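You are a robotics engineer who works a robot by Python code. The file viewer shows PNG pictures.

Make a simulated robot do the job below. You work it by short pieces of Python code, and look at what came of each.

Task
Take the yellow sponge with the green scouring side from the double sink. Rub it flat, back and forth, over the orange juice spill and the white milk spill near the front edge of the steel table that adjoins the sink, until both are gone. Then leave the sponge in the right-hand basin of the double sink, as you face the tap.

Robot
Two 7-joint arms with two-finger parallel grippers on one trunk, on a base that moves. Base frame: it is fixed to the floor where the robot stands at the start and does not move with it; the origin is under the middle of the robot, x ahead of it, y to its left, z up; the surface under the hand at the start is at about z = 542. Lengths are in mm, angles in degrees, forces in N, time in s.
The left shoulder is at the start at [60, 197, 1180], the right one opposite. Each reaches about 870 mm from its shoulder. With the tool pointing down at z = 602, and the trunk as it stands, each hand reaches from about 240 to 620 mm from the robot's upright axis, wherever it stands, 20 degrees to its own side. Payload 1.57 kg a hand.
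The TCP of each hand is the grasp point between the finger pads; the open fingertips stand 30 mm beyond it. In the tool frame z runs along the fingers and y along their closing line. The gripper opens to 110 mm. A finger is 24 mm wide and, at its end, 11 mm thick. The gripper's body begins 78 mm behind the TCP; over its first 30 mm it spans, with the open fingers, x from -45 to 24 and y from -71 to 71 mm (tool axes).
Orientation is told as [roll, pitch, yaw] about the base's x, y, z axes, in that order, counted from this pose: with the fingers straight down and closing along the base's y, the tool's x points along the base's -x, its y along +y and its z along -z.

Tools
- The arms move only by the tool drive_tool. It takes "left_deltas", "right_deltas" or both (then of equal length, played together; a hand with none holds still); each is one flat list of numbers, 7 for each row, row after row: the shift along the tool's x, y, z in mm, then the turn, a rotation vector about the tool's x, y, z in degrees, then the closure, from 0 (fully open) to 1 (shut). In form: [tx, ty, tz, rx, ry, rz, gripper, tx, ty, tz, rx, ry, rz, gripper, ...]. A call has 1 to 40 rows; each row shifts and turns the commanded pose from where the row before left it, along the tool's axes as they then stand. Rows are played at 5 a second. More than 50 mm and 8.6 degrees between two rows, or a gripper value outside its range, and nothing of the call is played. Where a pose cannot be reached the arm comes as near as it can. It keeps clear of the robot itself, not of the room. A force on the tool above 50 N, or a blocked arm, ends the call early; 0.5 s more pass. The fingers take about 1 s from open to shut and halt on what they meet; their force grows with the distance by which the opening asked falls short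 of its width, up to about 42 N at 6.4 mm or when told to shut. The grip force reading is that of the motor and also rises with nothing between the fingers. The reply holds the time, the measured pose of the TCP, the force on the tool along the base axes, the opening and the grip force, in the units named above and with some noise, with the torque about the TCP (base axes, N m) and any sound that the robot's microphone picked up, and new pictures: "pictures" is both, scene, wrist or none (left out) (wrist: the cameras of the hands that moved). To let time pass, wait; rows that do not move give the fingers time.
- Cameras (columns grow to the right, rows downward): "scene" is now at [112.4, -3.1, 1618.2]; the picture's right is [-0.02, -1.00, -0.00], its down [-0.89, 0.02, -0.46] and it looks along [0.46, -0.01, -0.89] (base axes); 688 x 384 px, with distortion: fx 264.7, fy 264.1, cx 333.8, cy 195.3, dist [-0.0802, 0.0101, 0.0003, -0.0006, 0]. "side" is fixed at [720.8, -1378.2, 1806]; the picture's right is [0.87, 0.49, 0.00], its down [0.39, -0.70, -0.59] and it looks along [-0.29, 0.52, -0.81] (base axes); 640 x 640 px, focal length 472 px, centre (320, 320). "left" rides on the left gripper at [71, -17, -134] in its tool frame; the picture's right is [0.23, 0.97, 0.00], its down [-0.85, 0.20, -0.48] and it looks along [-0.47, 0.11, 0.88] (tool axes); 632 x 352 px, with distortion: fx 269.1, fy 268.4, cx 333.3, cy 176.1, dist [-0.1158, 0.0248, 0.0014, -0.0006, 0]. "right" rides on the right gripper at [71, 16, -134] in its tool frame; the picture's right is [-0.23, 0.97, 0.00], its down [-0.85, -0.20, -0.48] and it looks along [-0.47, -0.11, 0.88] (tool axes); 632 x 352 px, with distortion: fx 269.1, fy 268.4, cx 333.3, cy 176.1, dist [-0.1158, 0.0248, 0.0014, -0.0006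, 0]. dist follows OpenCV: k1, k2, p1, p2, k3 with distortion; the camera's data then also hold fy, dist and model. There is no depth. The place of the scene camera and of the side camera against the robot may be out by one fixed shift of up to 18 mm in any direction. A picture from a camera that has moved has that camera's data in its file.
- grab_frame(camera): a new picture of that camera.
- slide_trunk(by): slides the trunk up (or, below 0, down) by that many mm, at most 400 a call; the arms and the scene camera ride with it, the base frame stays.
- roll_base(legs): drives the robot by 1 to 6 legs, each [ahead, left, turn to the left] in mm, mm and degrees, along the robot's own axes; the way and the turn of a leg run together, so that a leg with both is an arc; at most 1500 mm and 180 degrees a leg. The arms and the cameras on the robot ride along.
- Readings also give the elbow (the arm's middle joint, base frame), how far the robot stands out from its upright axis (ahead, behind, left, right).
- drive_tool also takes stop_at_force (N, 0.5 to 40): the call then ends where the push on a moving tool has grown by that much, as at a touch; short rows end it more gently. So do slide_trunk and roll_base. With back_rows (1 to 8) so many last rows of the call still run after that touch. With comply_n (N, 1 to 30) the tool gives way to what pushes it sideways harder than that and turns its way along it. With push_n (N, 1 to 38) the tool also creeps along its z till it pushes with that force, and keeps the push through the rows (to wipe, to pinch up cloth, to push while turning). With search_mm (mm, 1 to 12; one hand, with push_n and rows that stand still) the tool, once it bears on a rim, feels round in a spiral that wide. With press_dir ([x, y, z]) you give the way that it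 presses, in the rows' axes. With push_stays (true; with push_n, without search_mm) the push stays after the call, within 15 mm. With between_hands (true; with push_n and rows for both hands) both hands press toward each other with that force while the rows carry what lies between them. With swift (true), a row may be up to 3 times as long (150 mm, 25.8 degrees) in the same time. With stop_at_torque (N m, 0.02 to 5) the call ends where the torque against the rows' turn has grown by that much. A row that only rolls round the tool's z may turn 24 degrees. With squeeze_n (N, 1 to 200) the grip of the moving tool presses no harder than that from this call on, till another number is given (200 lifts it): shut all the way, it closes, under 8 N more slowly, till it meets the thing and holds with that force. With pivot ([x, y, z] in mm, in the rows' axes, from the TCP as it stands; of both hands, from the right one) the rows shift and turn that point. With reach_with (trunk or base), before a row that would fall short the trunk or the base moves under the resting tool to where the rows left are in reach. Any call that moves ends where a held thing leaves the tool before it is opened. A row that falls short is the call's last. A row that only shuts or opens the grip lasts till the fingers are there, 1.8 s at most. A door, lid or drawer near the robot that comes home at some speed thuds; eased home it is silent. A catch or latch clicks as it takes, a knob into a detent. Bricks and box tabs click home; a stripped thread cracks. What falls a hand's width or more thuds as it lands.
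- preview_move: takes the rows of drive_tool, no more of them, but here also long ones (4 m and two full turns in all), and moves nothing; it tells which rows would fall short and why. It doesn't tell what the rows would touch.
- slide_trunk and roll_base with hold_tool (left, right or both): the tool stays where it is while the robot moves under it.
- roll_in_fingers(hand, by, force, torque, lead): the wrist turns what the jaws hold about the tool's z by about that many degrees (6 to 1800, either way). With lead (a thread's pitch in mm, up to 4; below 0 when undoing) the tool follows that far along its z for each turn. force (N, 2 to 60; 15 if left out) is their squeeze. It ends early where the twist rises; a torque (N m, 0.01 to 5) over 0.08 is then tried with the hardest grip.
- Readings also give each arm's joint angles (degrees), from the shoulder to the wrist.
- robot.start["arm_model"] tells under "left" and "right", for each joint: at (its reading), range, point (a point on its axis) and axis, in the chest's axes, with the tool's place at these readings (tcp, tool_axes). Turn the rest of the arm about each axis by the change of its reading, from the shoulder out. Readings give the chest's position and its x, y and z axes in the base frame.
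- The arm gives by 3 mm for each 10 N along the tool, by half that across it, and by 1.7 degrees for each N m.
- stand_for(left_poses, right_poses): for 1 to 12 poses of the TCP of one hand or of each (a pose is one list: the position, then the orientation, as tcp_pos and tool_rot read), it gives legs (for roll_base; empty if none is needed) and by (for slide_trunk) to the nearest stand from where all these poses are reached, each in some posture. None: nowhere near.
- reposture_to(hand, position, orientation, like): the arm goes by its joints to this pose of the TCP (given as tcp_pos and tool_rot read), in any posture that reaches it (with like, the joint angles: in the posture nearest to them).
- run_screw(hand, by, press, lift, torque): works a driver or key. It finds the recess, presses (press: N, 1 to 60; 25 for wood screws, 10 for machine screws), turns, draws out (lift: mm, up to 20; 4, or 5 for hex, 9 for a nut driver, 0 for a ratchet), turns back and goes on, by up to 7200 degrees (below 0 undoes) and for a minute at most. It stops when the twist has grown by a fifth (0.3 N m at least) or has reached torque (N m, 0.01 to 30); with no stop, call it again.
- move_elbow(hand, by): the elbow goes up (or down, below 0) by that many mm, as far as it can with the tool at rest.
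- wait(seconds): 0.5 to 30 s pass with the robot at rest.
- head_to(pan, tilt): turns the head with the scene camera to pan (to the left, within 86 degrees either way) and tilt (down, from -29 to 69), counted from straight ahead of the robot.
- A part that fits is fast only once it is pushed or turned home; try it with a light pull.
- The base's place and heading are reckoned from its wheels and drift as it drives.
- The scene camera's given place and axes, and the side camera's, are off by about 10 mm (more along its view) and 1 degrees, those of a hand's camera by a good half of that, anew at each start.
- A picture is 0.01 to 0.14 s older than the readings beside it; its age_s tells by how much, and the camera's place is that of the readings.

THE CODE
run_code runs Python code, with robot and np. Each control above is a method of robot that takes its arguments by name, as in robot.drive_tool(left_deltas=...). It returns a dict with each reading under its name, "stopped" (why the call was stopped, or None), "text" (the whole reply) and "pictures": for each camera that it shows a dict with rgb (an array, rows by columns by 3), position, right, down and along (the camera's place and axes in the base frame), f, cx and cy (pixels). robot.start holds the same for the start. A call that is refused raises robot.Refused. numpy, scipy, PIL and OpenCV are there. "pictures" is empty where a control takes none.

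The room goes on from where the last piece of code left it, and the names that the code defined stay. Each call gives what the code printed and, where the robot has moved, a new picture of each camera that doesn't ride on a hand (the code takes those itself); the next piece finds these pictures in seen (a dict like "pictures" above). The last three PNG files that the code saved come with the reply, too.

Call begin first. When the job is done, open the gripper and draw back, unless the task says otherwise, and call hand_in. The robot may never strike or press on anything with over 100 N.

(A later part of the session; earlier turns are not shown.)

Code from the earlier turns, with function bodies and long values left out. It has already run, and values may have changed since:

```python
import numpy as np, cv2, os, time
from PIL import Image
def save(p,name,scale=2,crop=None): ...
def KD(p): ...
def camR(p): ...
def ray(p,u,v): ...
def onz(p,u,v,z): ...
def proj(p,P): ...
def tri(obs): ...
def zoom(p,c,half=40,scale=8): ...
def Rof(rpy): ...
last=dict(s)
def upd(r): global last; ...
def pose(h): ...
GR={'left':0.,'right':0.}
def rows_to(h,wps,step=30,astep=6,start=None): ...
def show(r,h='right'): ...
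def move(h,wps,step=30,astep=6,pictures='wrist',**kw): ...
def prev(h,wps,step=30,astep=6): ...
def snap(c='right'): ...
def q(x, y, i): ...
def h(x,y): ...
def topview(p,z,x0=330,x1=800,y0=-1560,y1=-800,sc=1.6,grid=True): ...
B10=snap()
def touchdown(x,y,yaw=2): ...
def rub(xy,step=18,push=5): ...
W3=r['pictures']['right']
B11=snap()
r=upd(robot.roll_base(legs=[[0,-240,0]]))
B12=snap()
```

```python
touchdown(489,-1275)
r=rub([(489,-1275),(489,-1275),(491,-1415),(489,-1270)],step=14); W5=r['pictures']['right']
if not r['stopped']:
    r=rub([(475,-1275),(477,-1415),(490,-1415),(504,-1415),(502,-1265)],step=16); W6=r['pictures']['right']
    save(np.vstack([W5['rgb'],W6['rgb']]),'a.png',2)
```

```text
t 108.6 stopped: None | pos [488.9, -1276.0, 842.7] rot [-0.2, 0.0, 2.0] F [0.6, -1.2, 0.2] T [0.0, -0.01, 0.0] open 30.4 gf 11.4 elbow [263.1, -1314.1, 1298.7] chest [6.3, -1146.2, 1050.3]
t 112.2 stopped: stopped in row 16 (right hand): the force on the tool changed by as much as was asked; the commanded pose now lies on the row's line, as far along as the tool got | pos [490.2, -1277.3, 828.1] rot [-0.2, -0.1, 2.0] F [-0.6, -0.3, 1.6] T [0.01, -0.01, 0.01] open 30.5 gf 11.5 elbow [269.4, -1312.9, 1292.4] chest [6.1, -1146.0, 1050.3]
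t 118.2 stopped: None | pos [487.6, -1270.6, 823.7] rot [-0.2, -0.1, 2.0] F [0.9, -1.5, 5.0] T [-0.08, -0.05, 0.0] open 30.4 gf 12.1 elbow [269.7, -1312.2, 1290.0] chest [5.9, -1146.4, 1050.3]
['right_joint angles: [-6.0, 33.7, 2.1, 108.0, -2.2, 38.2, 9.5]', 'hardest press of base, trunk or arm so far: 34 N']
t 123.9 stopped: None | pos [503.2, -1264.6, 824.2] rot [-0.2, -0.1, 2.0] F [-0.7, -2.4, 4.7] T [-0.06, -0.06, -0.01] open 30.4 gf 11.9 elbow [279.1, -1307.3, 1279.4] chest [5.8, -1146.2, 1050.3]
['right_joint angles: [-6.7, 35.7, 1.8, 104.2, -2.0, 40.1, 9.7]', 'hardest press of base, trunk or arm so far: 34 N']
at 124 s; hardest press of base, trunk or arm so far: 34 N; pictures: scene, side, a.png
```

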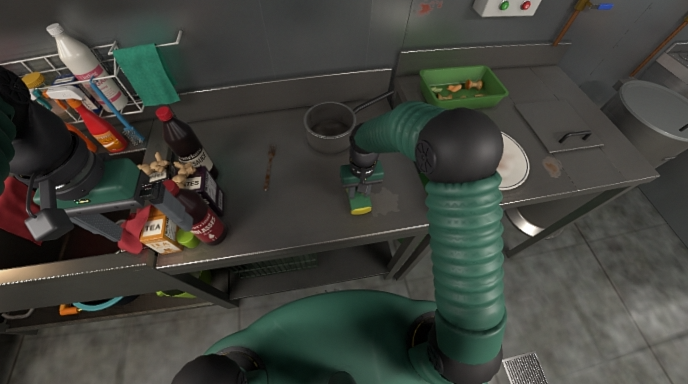

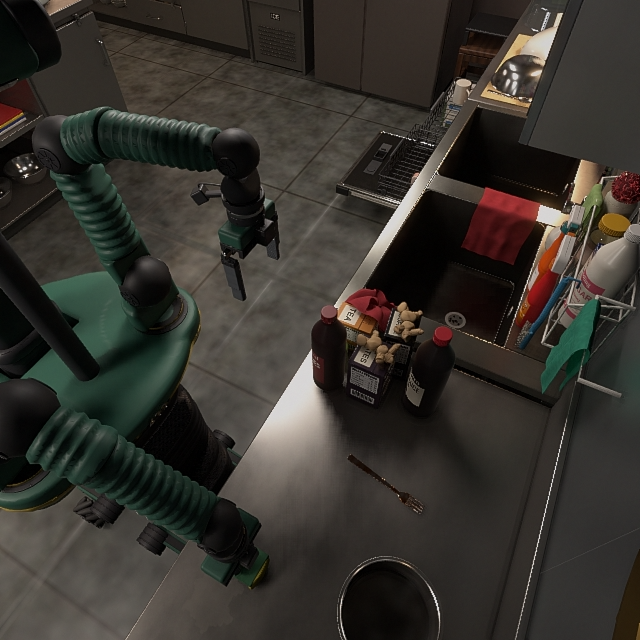

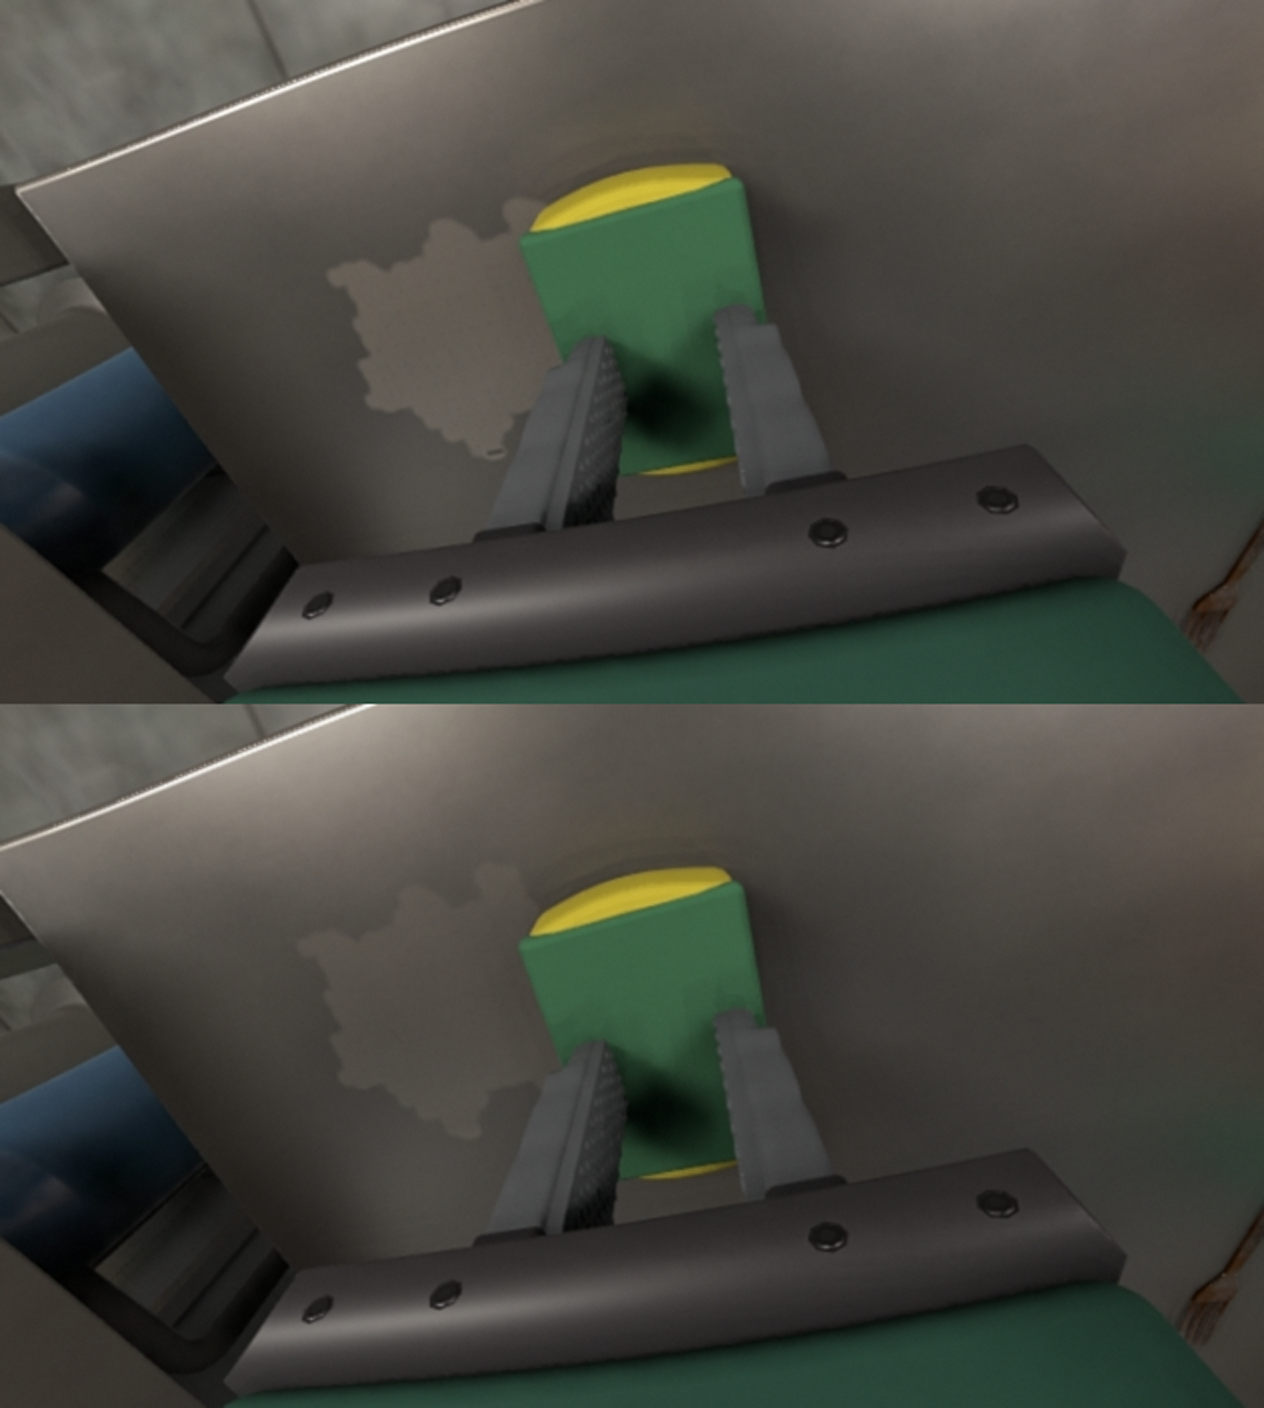

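```python
Image.fromarray(topview(W6,781)).save('t.png')
r=rub([(500,-1420),(485,-1265),(472,-1420),(472,-1260)],step=18); W7=r['pictures']['right']
if not r['stopped']:
    r=rub([(490,-1420),(490,-1265),(506,-1420),(500,-1255)],step=19); W8=r['pictures']['right']
    save(np.vstack([W7['rgb'],W8['rgb']]),'a.png',2)
```

```text
t 132.2 stopped: None | pos [471.6, -1259.8, 823.4] rot [-0.3, -0.1, 2.0] F [0.3, -3.3, 4.7] T [-0.09, 0.0, -0.02] open 30.4 gf 12.1 elbow [263.4, -1306.6, 1296.3] chest [5.8, -1145.9, 1050.4]
['right_joint angles: [-8.3, 31.8, 1.5, 111.7, -1.8, 36.4, 11.2]', 'hardest press of base, trunk or arm so far: 34 N']
t 140.4 stopped: None | pos [498.8, -1256.0, 823.4] rot [-0.3, 0.0, 2.1] F [0.4, -1.5, 4.8] T [-0.07, -0.02, 0.01] open 30.4 gf 12.3 elbow [275.4, -1305.1, 1285.4] chest [5.9, -1145.9, 1050.3]
['right_joint angles: [-8.3, 35.5, 1.2, 104.6, -1.5, 39.9, 10.5]', 'hardest press of base, trunk or arm so far: 34 N']
at 140 s; hardest press of base, trunk or arm so far: 34 N; pictures: scene, side, t.png, a.png
```

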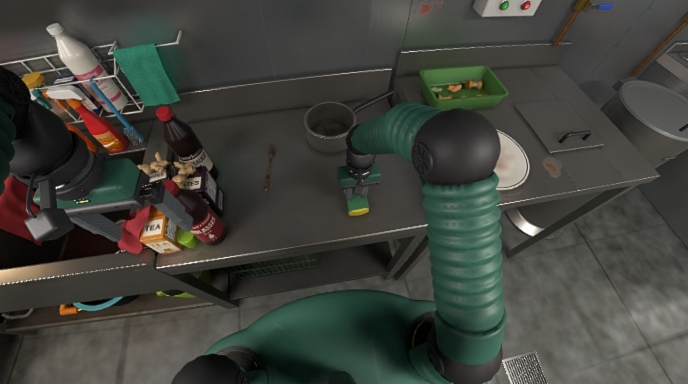

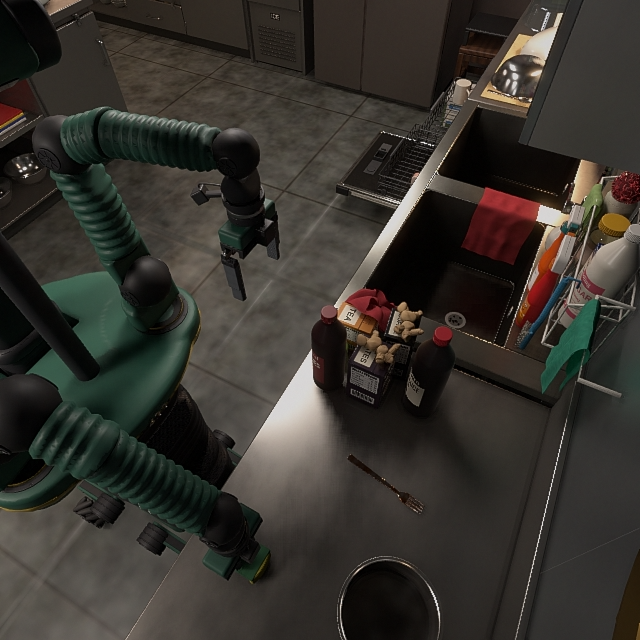

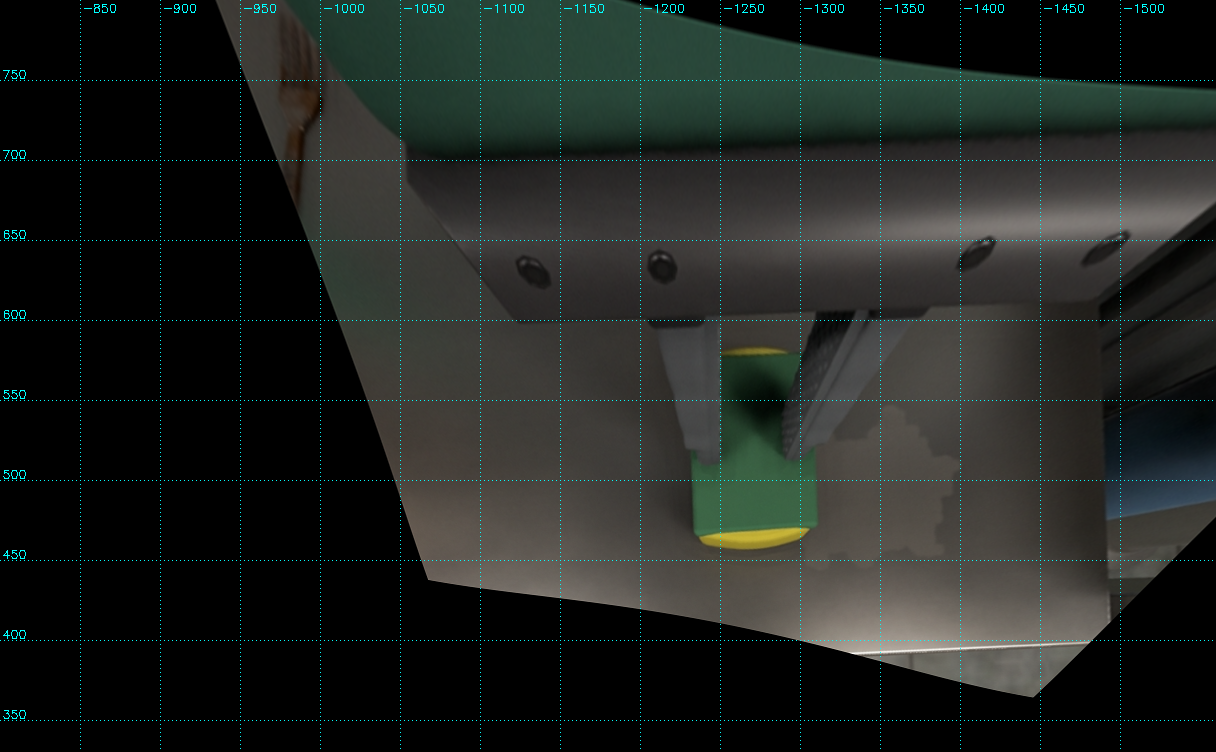

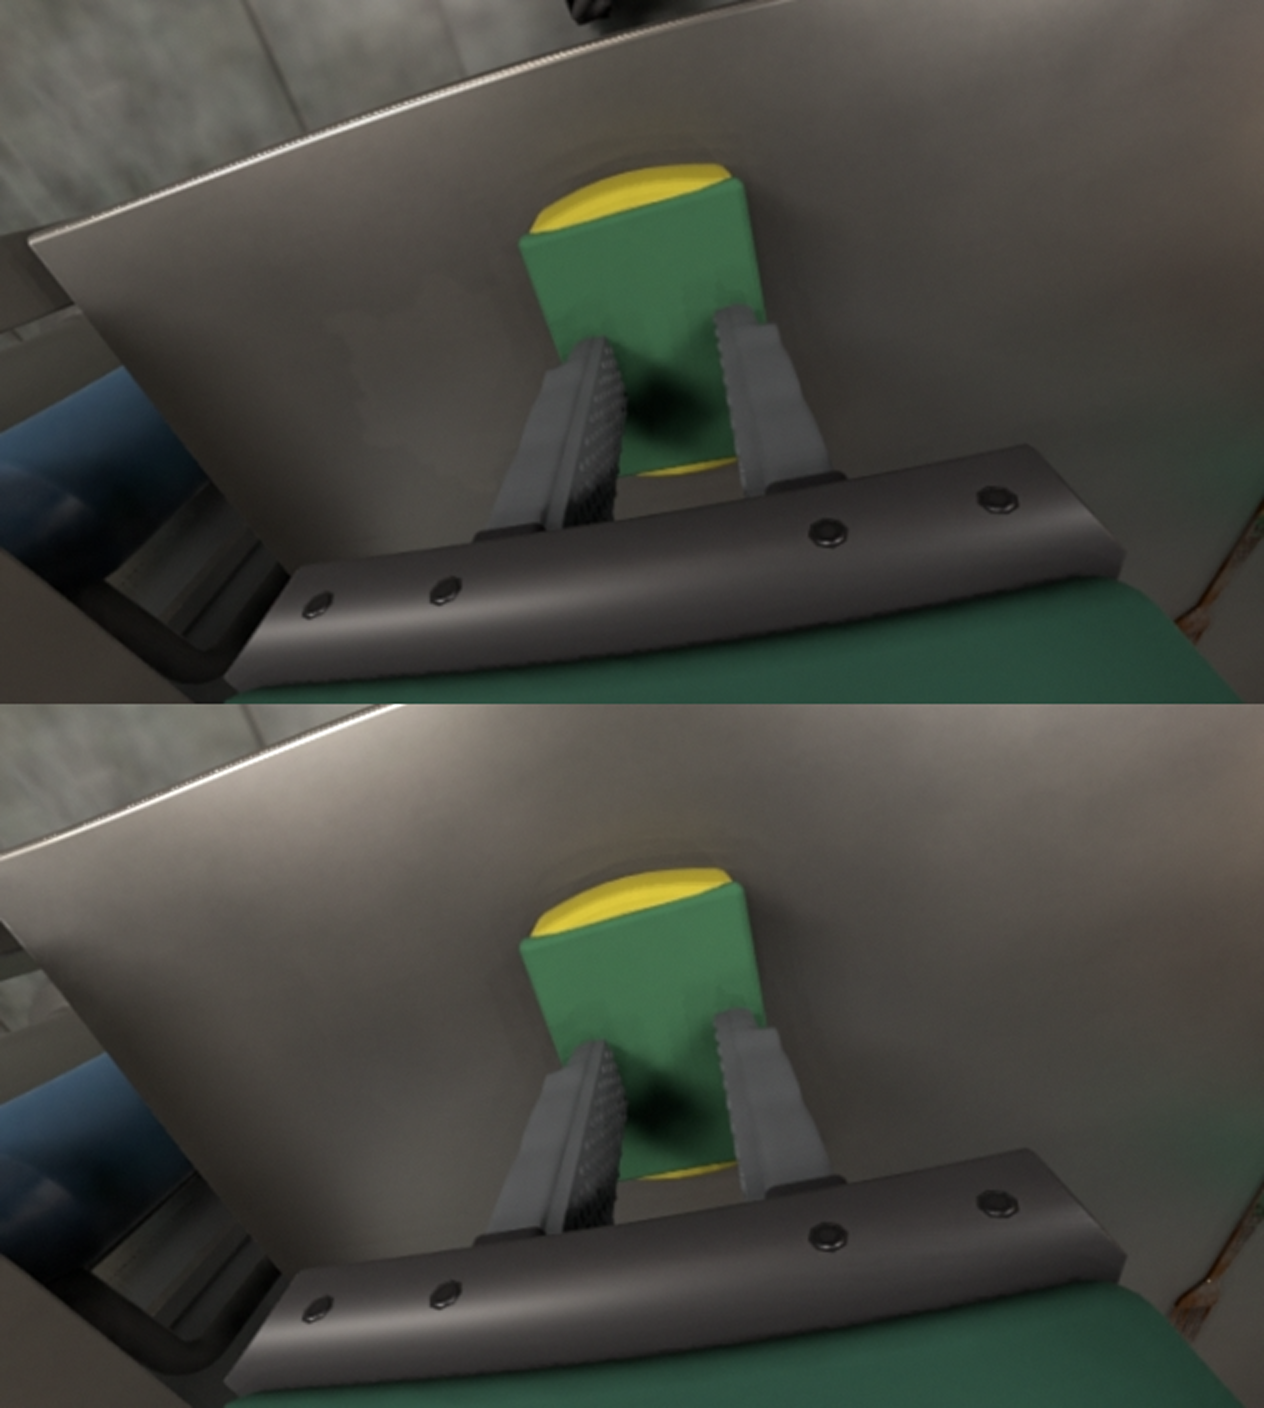

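```python
r=rub([(505,-1418),(505,-1270),(476,-1418),(476,-1262)],step=19)
r=rub([(490,-1418),(490,-1262)],step=19)
move('right',[((488,-1255,870),(0,0,2)),((485,-1200,880),(0,0,2))],step=12,pictures='none')
def avg(c,n=6):
    ps=[snap(c) for i in range(n)]; p=dict(ps[-1]); p['rgbf']=np.mean([np.asarray(x['rgb'],float) for x in ps],0); p['rgb']=p['rgbf'].round().astype(np.uint8); return p
def enh(p,g=8,sig=10):
    f=p['rgbf'].astype(np.float32); d=cv2.GaussianBlur(f,(0,0),0.8)-cv2.GaussianBlur(f,(0,0),sig)
    q=dict(p); q['rgb']=np.clip(128+g*d,0,255).astype(np.uint8); return q
E1=avg('right')
save(np.vstack([E1['rgb'],enh(E1)['rgb']]),'a.png',2)
Image.fromarray(topview(enh(E1),781)).save('t.png')
```

```text
t 148.3 stopped: None | pos [475.9, -1261.0, 824.8] rot [-0.3, 0.0, 2.1] F [0.5, -2.0, 4.2] T [-0.09, -0.03, -0.01] open 30.4 gf 12.5 elbow [263.7, -1302.7, 1293.6] chest [5.9, -1146.1, 1050.3]
['right_joint angles: [-8.2, 32.4, 1.1, 110.5, -1.4, 37.1, 10.2]', 'hardest press of base, trunk or arm so far: 34 N']
t 152.6 stopped: None | pos [490.5, -1262.8, 823.8] rot [-0.3, 0.0, 2.0] F [-0.1, -1.5, 5.8] T [-0.1, -0.03, 0.01] open 30.4 gf 12.7 elbow [270.2, -1308.8, 1288.7] chest [5.8, -1146.1, 1050.3]
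['right_joint angles: [-7.8, 34.2, 0.9, 107.2, -1.2, 38.6, 9.6]', 'hardest press of base, trunk or arm so far: 34 N']
t 154.8 stopped: None | pos [481.9, -1199.1, 879.5] rot [0.2, 0.0, 2.0] F [0.2, 0.8, -0.6] T [-0.01, -0.01, 0.03] open 30.3 gf 11.1 elbow [244.8, -1287.5, 1307.6] chest [6.2, -1145.7, 1050.3]
at 155 s; hardest press of base, trunk or arm so far: 34 N; pictures: scene, side, a.png, t.png
```

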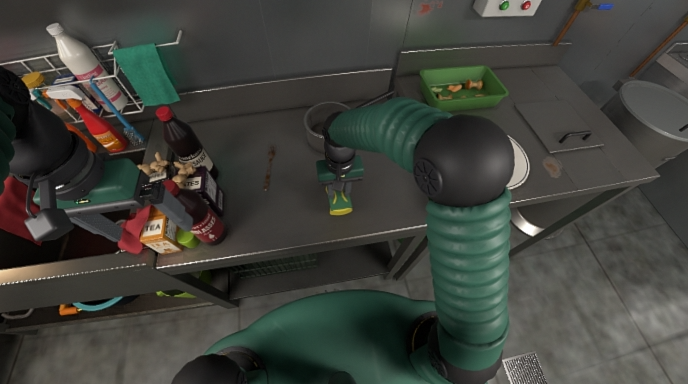

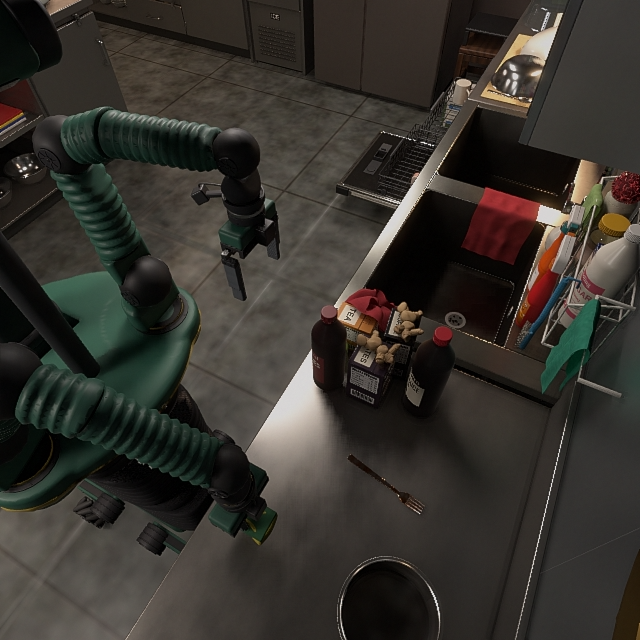

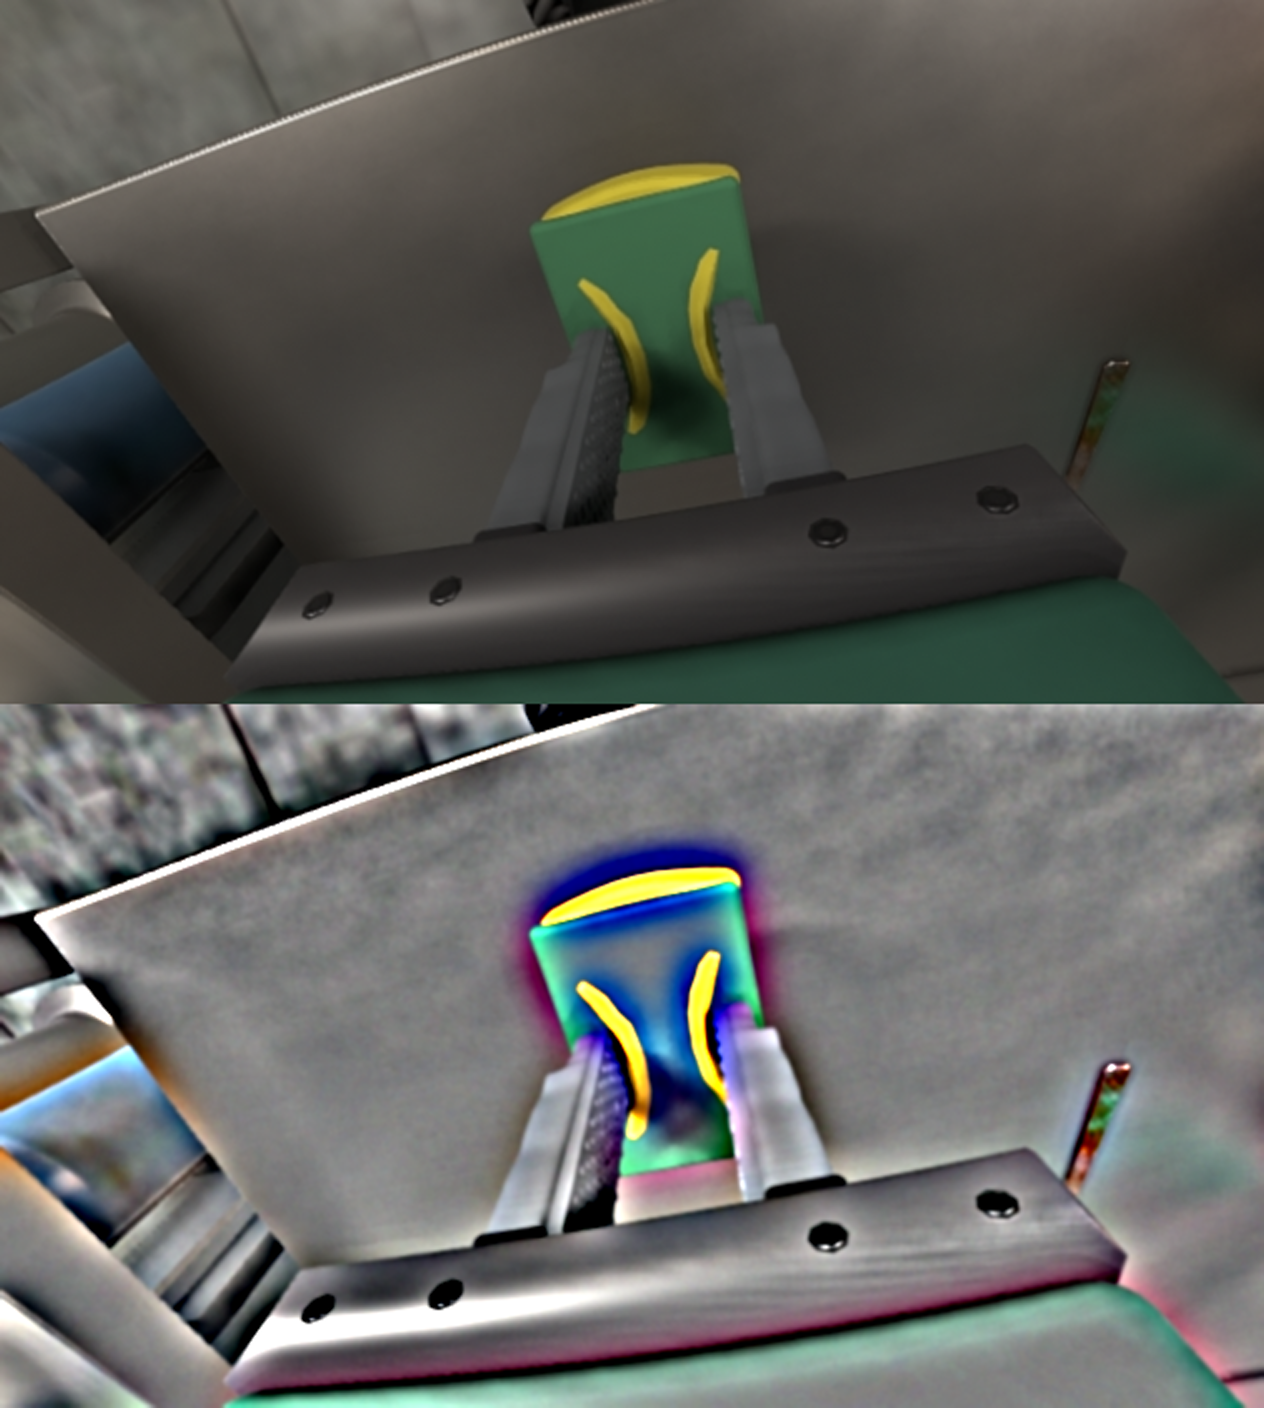

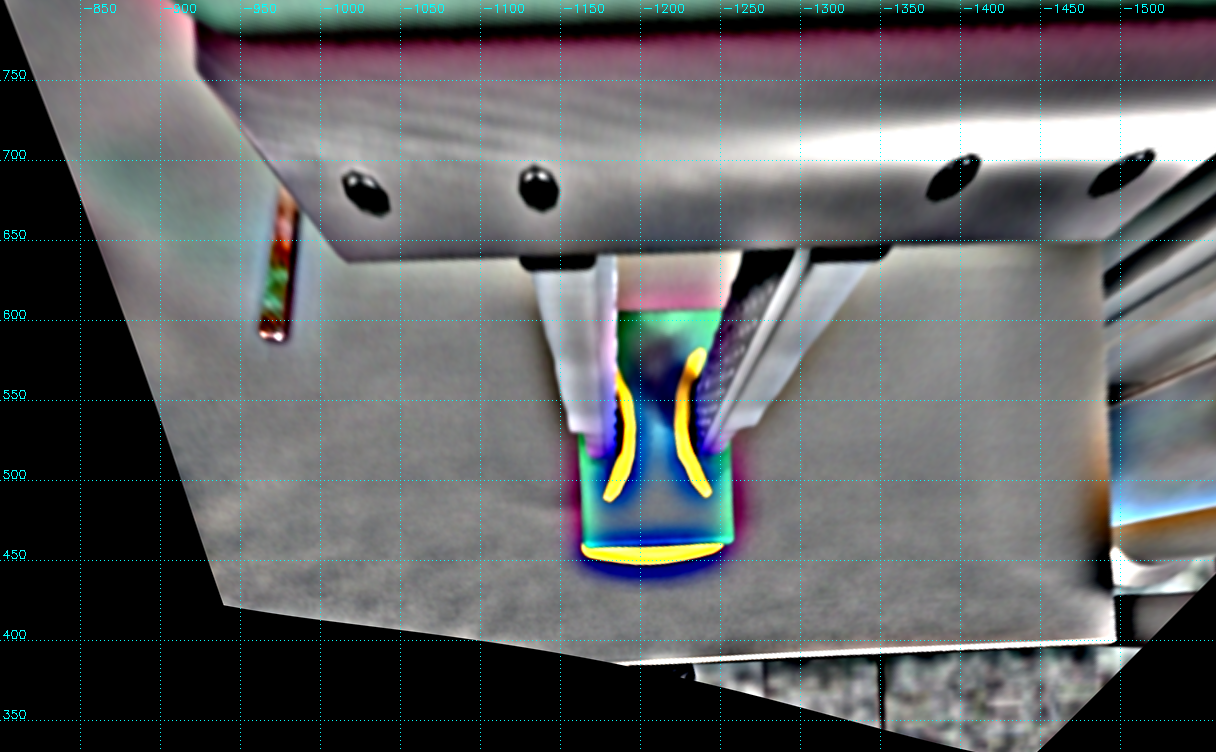

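```python
move('right',[((450,-1270,1000),(0,0,2)),((355,-1300,1050),(0,0,2))],step=20,pictures='none')
r=upd(robot.slide_trunk(by=130)); show(r); show(r,'left')
EH=avg('scene',4); ES=avg('side',4)
Image.fromarray(np.vstack([topview(EH,781,grid=False),topview(ES,781,grid=False)])).save('t.png')
r=upd(robot.roll_base(legs=[[0,550,0]])); show(r); print(r['robot x, y, heading'])
```

```text
t 158.1 stopped: None | pos [355.6, -1303.6, 1048.0] rot [0.0, -0.2, 2.0] F [0.5, 0.3, 0.5] T [0.02, 0.03, 0.03] open 30.3 gf 10.9 elbow [53.6, -1344.2, 1363.7] chest [4.1, -1146.4, 1049.4]
t 160.2 stopped: None | pos [355.5, -1300.9, 1177.1] rot [0.0, 0.0, 2.1] F [-0.1, -0.2, 0.2] T [0.02, 0.0, 0.03] open 30.3 gf 11.6 elbow [56.7, -1341.9, 1493.2] chest [5.3, -1146.2, 1178.9]
t 160.2 stopped: None | pos [303.1, -862.7, 1279.0] rot [-0.1, -0.2, 2.0] F [-0.4, -0.2, -0.4] T [0.05, -0.01, 0.01] open 110.2 gf 0.0 elbow [2.8, -944.5, 1490.1] chest [5.3, -1146.2, 1178.9]
t 163.7 stopped: None | pos [339.8, -730.1, 1176.7] rot [0.1, -0.1, 3.1] F [0.2, -0.4, 0.4] T [0.02, -0.03, 0.01] open 30.3 gf 11.1 elbow [38.1, -773.7, 1491.1] chest [-15.7, -582.0, 1179.5]
[-16.4, -574.8, 2.8]
at 164 s; hardest press of base, trunk or arm so far: 34 N; pictures: scene, side, t.png
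```

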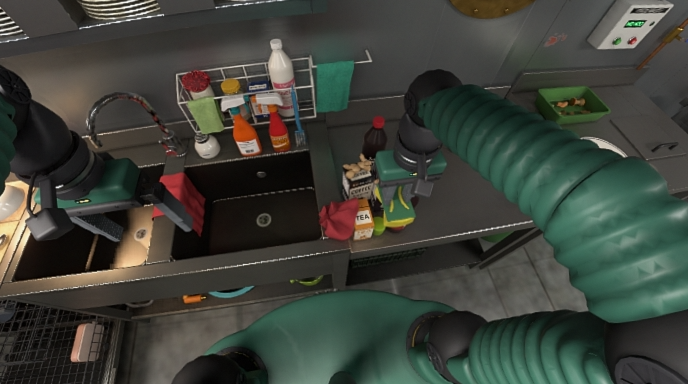

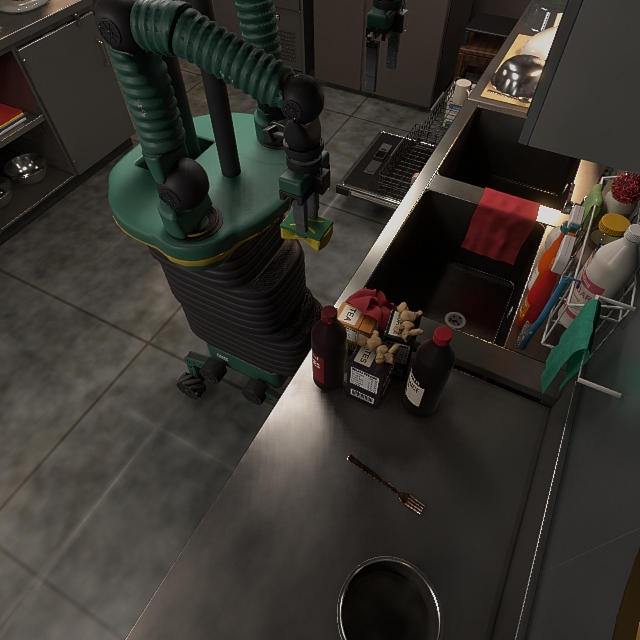

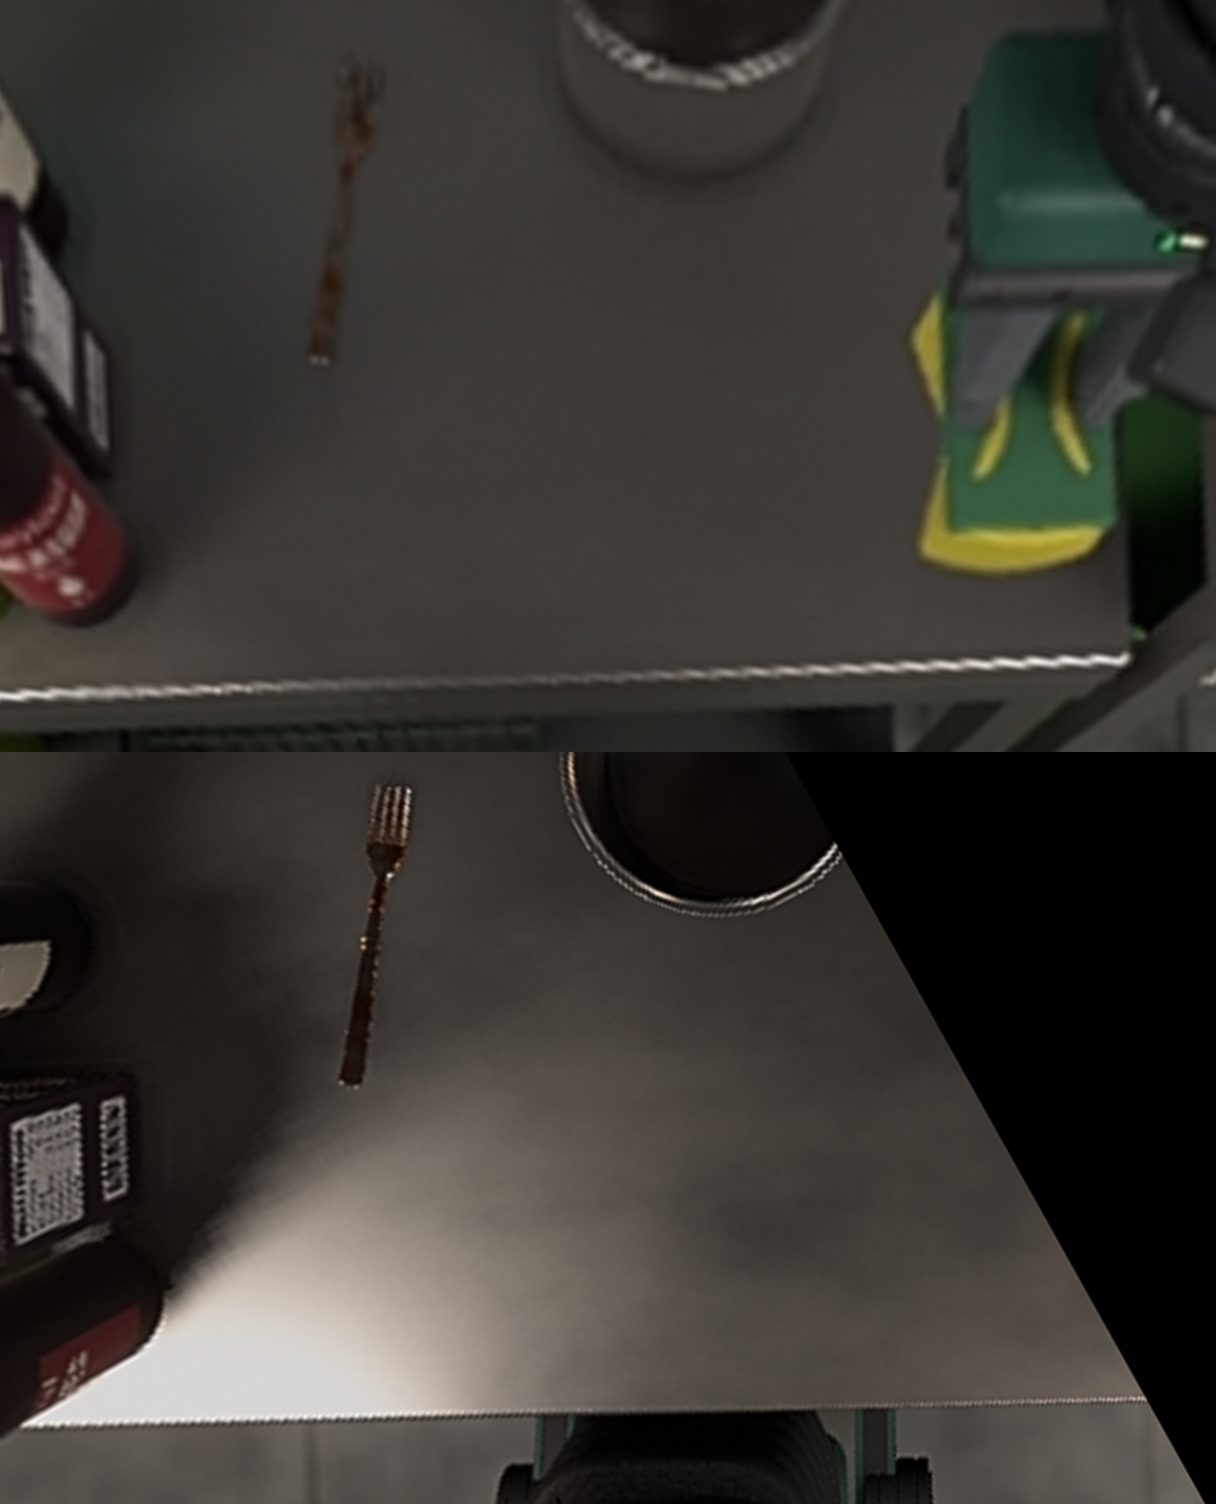

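```python
r=upd(robot.roll_base(legs=[[15,460,0]])); show(r); print(r['robot x, y, heading'])
move('right',[((520,-290,1130),(0,0,2))],step=20,pictures='none'); B13=snap()
move('right',[((530,-270,1020),(0,0,2))],step=20,pictures='none'); B14=snap()
save(np.vstack([B13['rgb'],B14['rgb']]),'a.png',2)
Image.fromarray(np.hstack([topview(B14,542,300,950,-700,0,1.0),topview(B14,825,300,950,-700,0,1.0)])).save('t.png')
```

```text
t 166.8 stopped: None | pos [331.0, -264.3, 1178.0] rot [0.2, 0.0, 3.6] F [0.1, 0.2, -0.1] T [0.04, 0.0, -0.02] open 30.3 gf 11.5 elbow [29.6, -304.9, 1491.8] chest [-25.7, -117.8, 1179.6]
[-27.3, -114.9, 3.6]
t 169.6 stopped: None | pos [520.4, -281.4, 1130.6] rot [-0.2, -0.1, 2.1] F [0.2, 0.1, -0.6] T [0.01, -0.02, -0.02] open 30.3 gf 11.2 elbow [213.8, -288.4, 1446.2] chest [-24.2, -110.4, 1179.9]
t 171.2 stopped: None | pos [530.9, -270.7, 1019.7] rot [-0.2, 0.0, 2.1] F [0.5, -0.8, -0.4] T [-0.02, -0.01, 0.0] open 30.3 gf 11.3 elbow [256.7, -284.0, 1416.3] chest [-22.5, -110.6, 1180.2]
Traceback (most recent call last):
  File "code27", line 6, in <module>
    Image.fromarray(np.hstack([topview(B14,542,300,950,-700,0,1.0),topview(B14,825,300,950,-700,0,1.0)])).save('t.png')
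                               ~~~~~~~^^^^^^^^^^^^^^^^^^^^^^^^^^^^
  File "code16", line 25, in topview
    j=int((x1-gx)*sc); im[j,::4]=(0,255,255); cv2.putText(im,str(gx),(2,j-2),0,.4,(0,255,255),1)
                       ~~^^^^^^^
IndexError: index 650 is out of bounds for axis 0 with size 650
at 171 s; hardest press of base, trunk or arm so far: 34 N; pictures: scene, side, a.png
```

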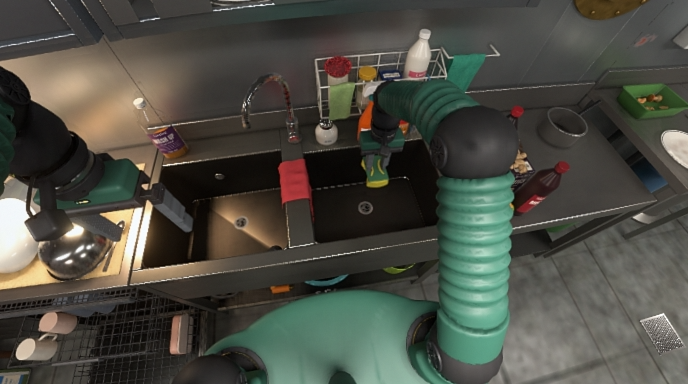

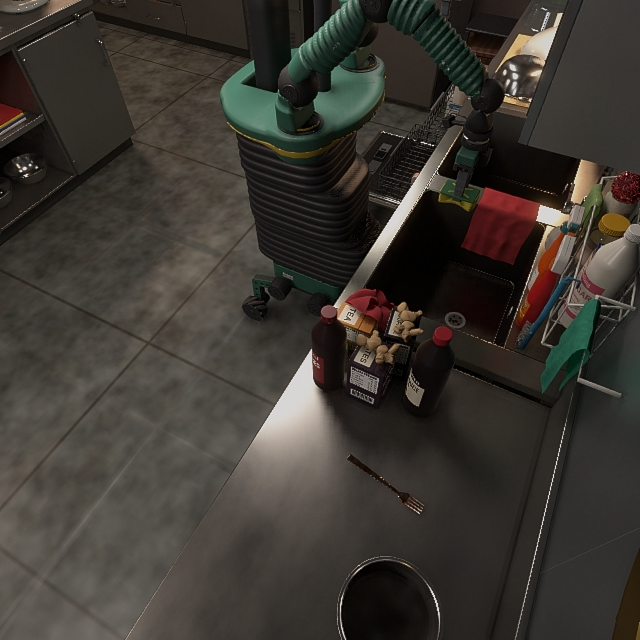

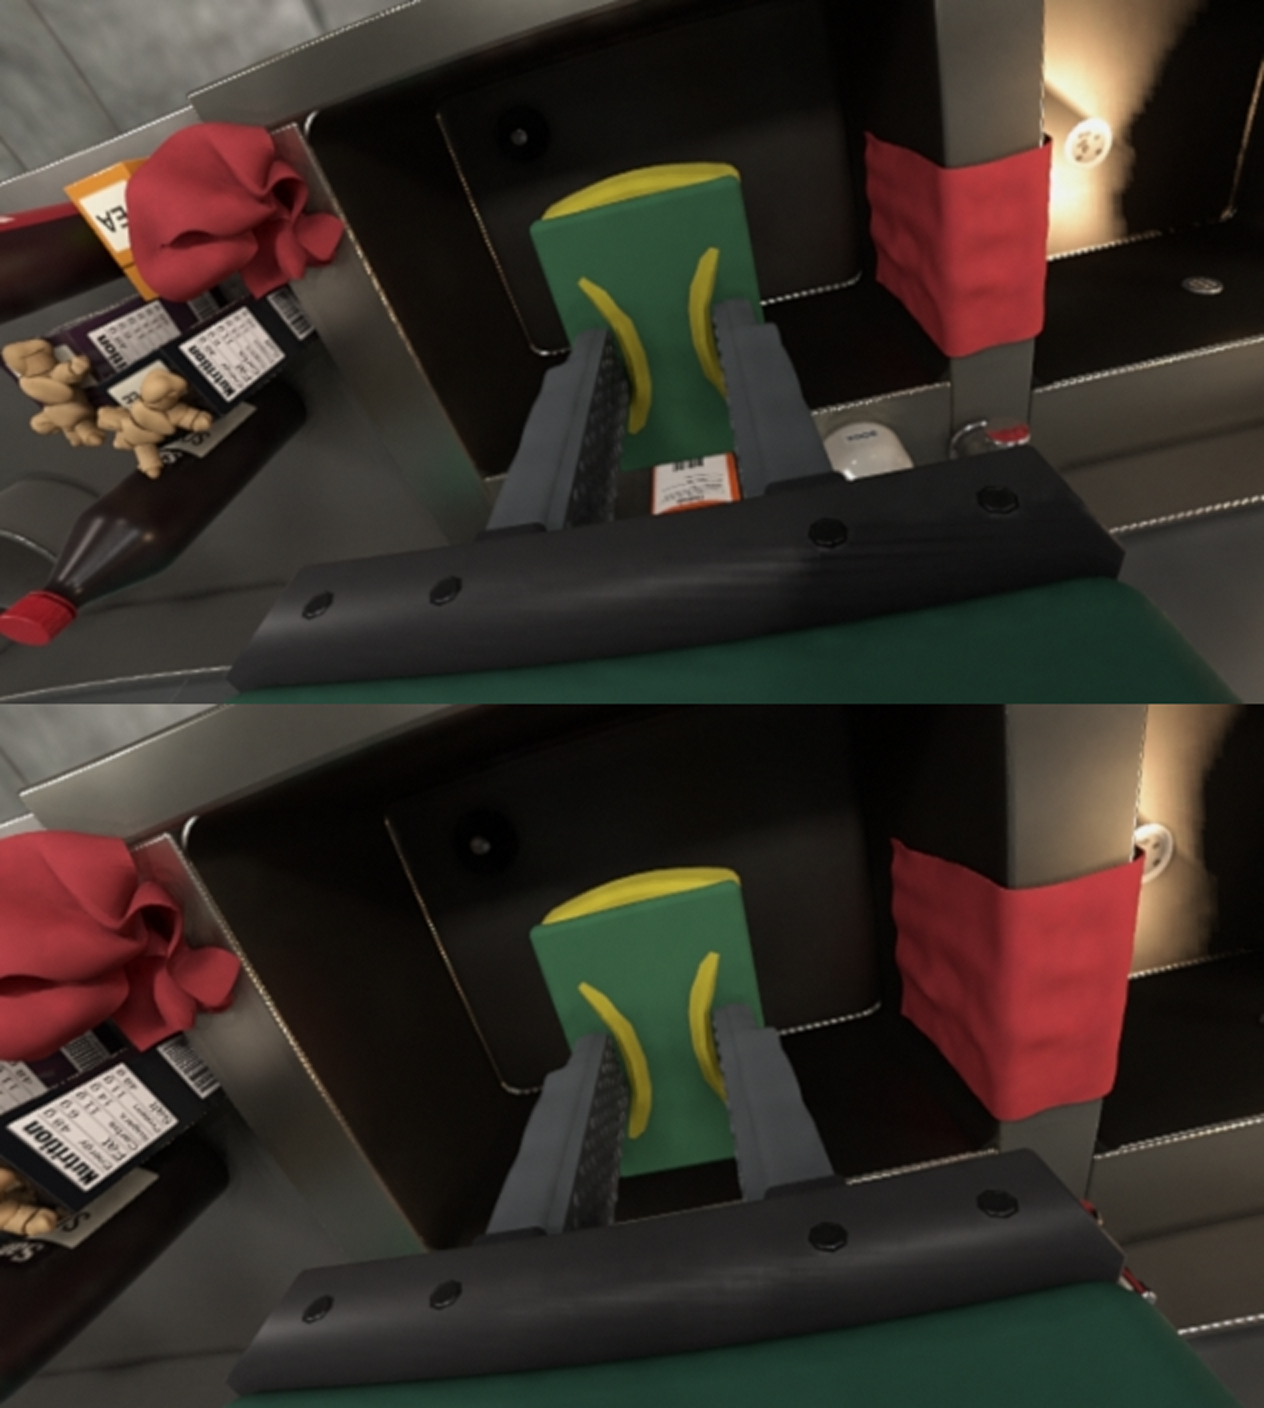

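```python
def br(im,gam=0.6): return (255*(im/255.)**gam).astype(np.uint8)
H14=snap('scene')
a=np.hstack([topview(B14,542,305,950,-700,0,1.0),topview(B13,825,305,950,-700,0,1.0)])
b=np.hstack([topview(H14,542,305,950,-700,0,1.0),topview(H14,825,305,950,-700,0,1.0)])
Image.fromarray(br(np.vstack([a,b]))).save('t.png')
print(last['left_tcp_pos'],last['right_joint angles'],last['trunk travel left (down, up)'])
```

```text
[266.3, 181.0, 1279.5] [-2.4, 35.5, -2.9, 89.5, 1.9, 55.0, 0.5] [-676.0, 314.0]
at 171 s; hardest press of base, trunk or arm so far: 34 N; pictures: t.png
```

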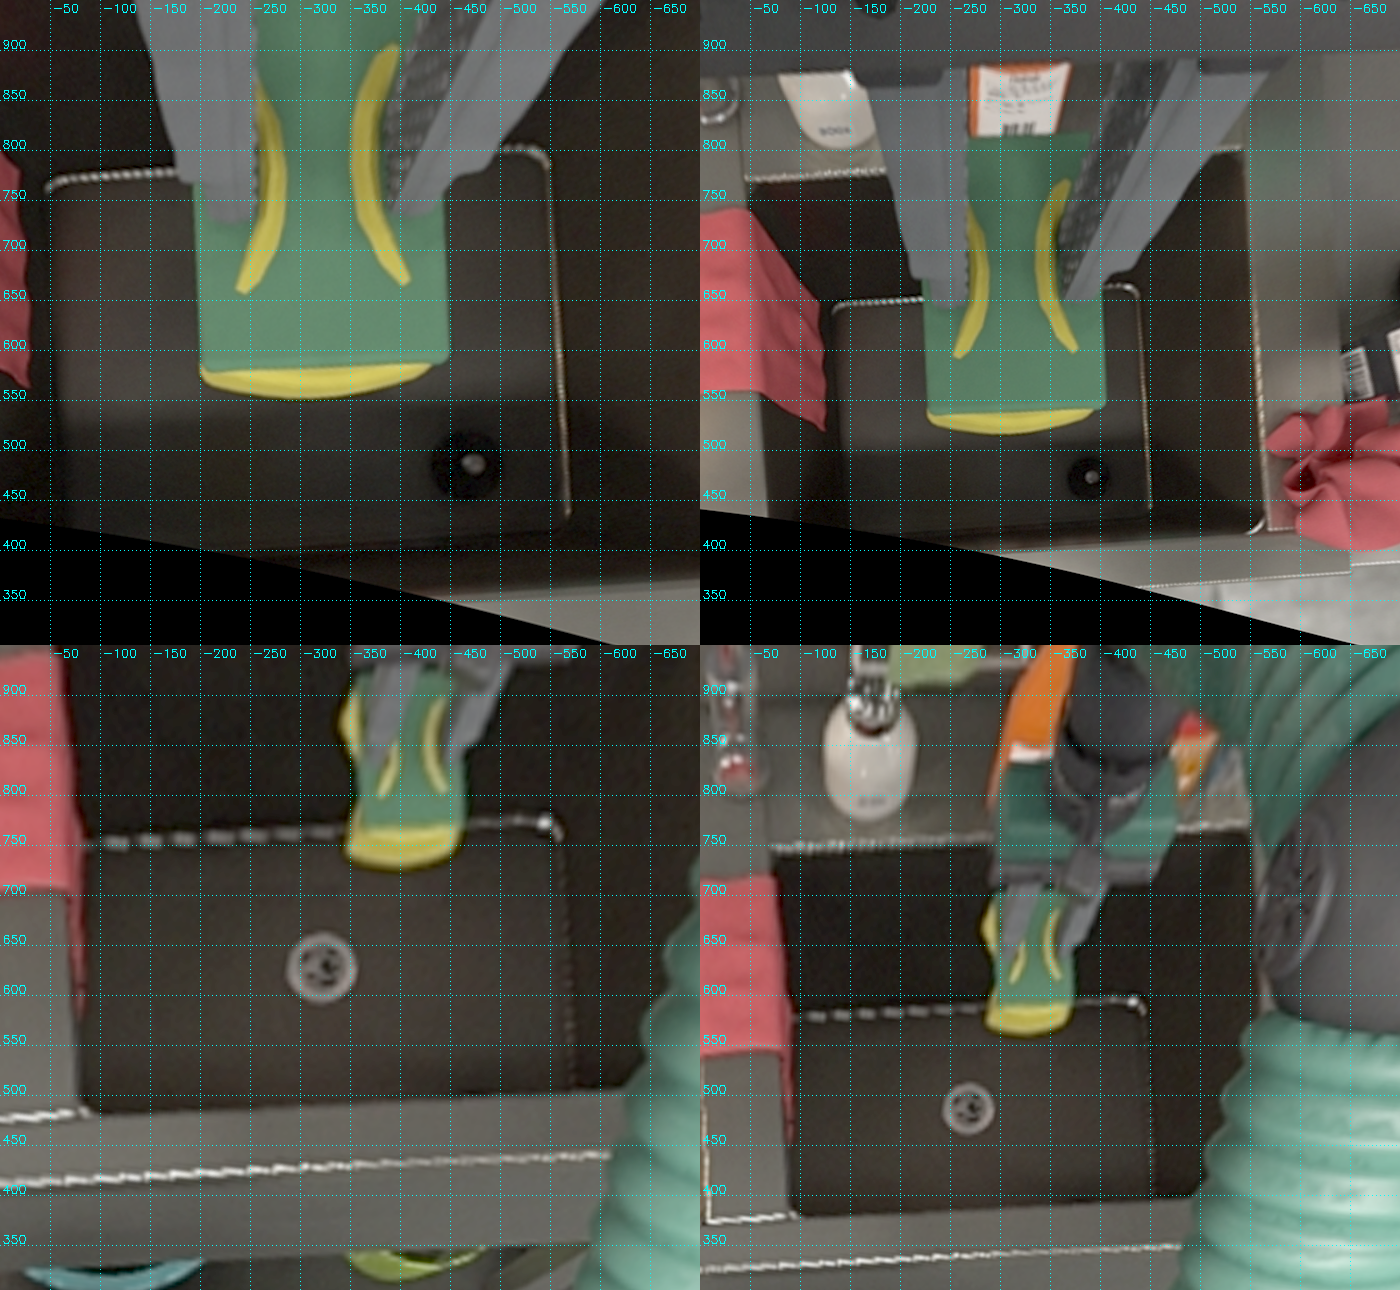

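```python
move('right',[((552,-285,1010),(0,0,3))],step=15,pictures='none')
r=upd(robot.slide_trunk(by=-200)); show(r); show(r,'left')
if not r['stopped']:
    r=upd(robot.slide_trunk(by=-135,stop_at_force=6)); print(r['text'])
B15=snap(); S15=snap('side')
save(br(B15['rgb'],0.7),'a.png',2)
save(br(S15['rgb'],0.7),'z.png',3,crop=(200,60,600,400))
```

```text
t 172.1 stopped: None | pos [551.7, -287.7, 1011.0] rot [0.4, 0.0, 2.7] F [-0.4, -0.1, -0.9] T [-0.01, 0.0, 0.0] open 30.3 gf 11.3 elbow [273.9, -291.3, 1395.3] chest [-22.6, -111.0, 1180.2]
t 175.2 stopped: None | pos [551.6, -286.3, 810.7] rot [0.3, -0.1, 2.7] F [0.0, -0.7, -0.3] T [-0.01, -0.02, -0.01] open 30.3 gf 10.8 elbow [272.2, -292.1, 1197.3] chest [-22.9, -111.2, 980.1]
t 175.2 stopped: None | pos [266.9, 180.1, 1079.6] rot [-0.1, -0.3, 3.5] F [-0.4, -0.4, 0.3] T [-0.03, 0.03, -0.03] open 110.2 gf 0.0 elbow [-33.4, 91.2, 1291.3] chest [-22.9, -111.2, 980.1]
time: 184.1
left_tcp_pos: [265.2, 180.0, 944.7]
left_tool_rot: [-0.1, -0.3, 3.5]
left_contact_force: [0.1, 0.1, 1.2]
left_ft_torque: [0.01, 0.01, -0.01]
left_opening: 110.2
left_grip_force: 0.1
left_joint angles: [2.5, -16.5, -10.9, 106.6, -2.9, 89.3, -13.0]
left_elbow: [-34.7, 93.0, 1155.4]
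right_tcp_pos: [552.4, -286.6, 676.1]
right_tool_rot: [0.3, -0.1, 2.7]
right_contact_force: [-0.5, 0.5, -0.5]
right_ft_torque: [0.01, 0.02, 0.0]
right_opening: 30.3
right_grip_force: 11.1
right_joint angles: [-0.2, 40.1, -3.0, 83.9, 2.8, 56.0, -2.7]
right_elbow: [274.2, -289.8, 1061.7]
trunk travel left (down, up): [-341.0, 649.0]
robot x, y, heading: [-27.3, -114.4, 3.6]
stands out: [610.0, 295.0, 344.0, 285.0]
chest position: [-23.0, -109.5, 847.4]
chest axes: [[0.998, 0.0636, -0.0018], [-0.0636, 0.998, -0.0001], [0.0018, 0.0002, 1.0]]
head pan, tilt: [-9.9, 60.0]
hardest press of base, trunk or arm so far: 34 N
stops so far: 1
at 184 s; hardest press of base, trunk or arm so far: 34 N; pictures: scene, side, a.png, z.png
```

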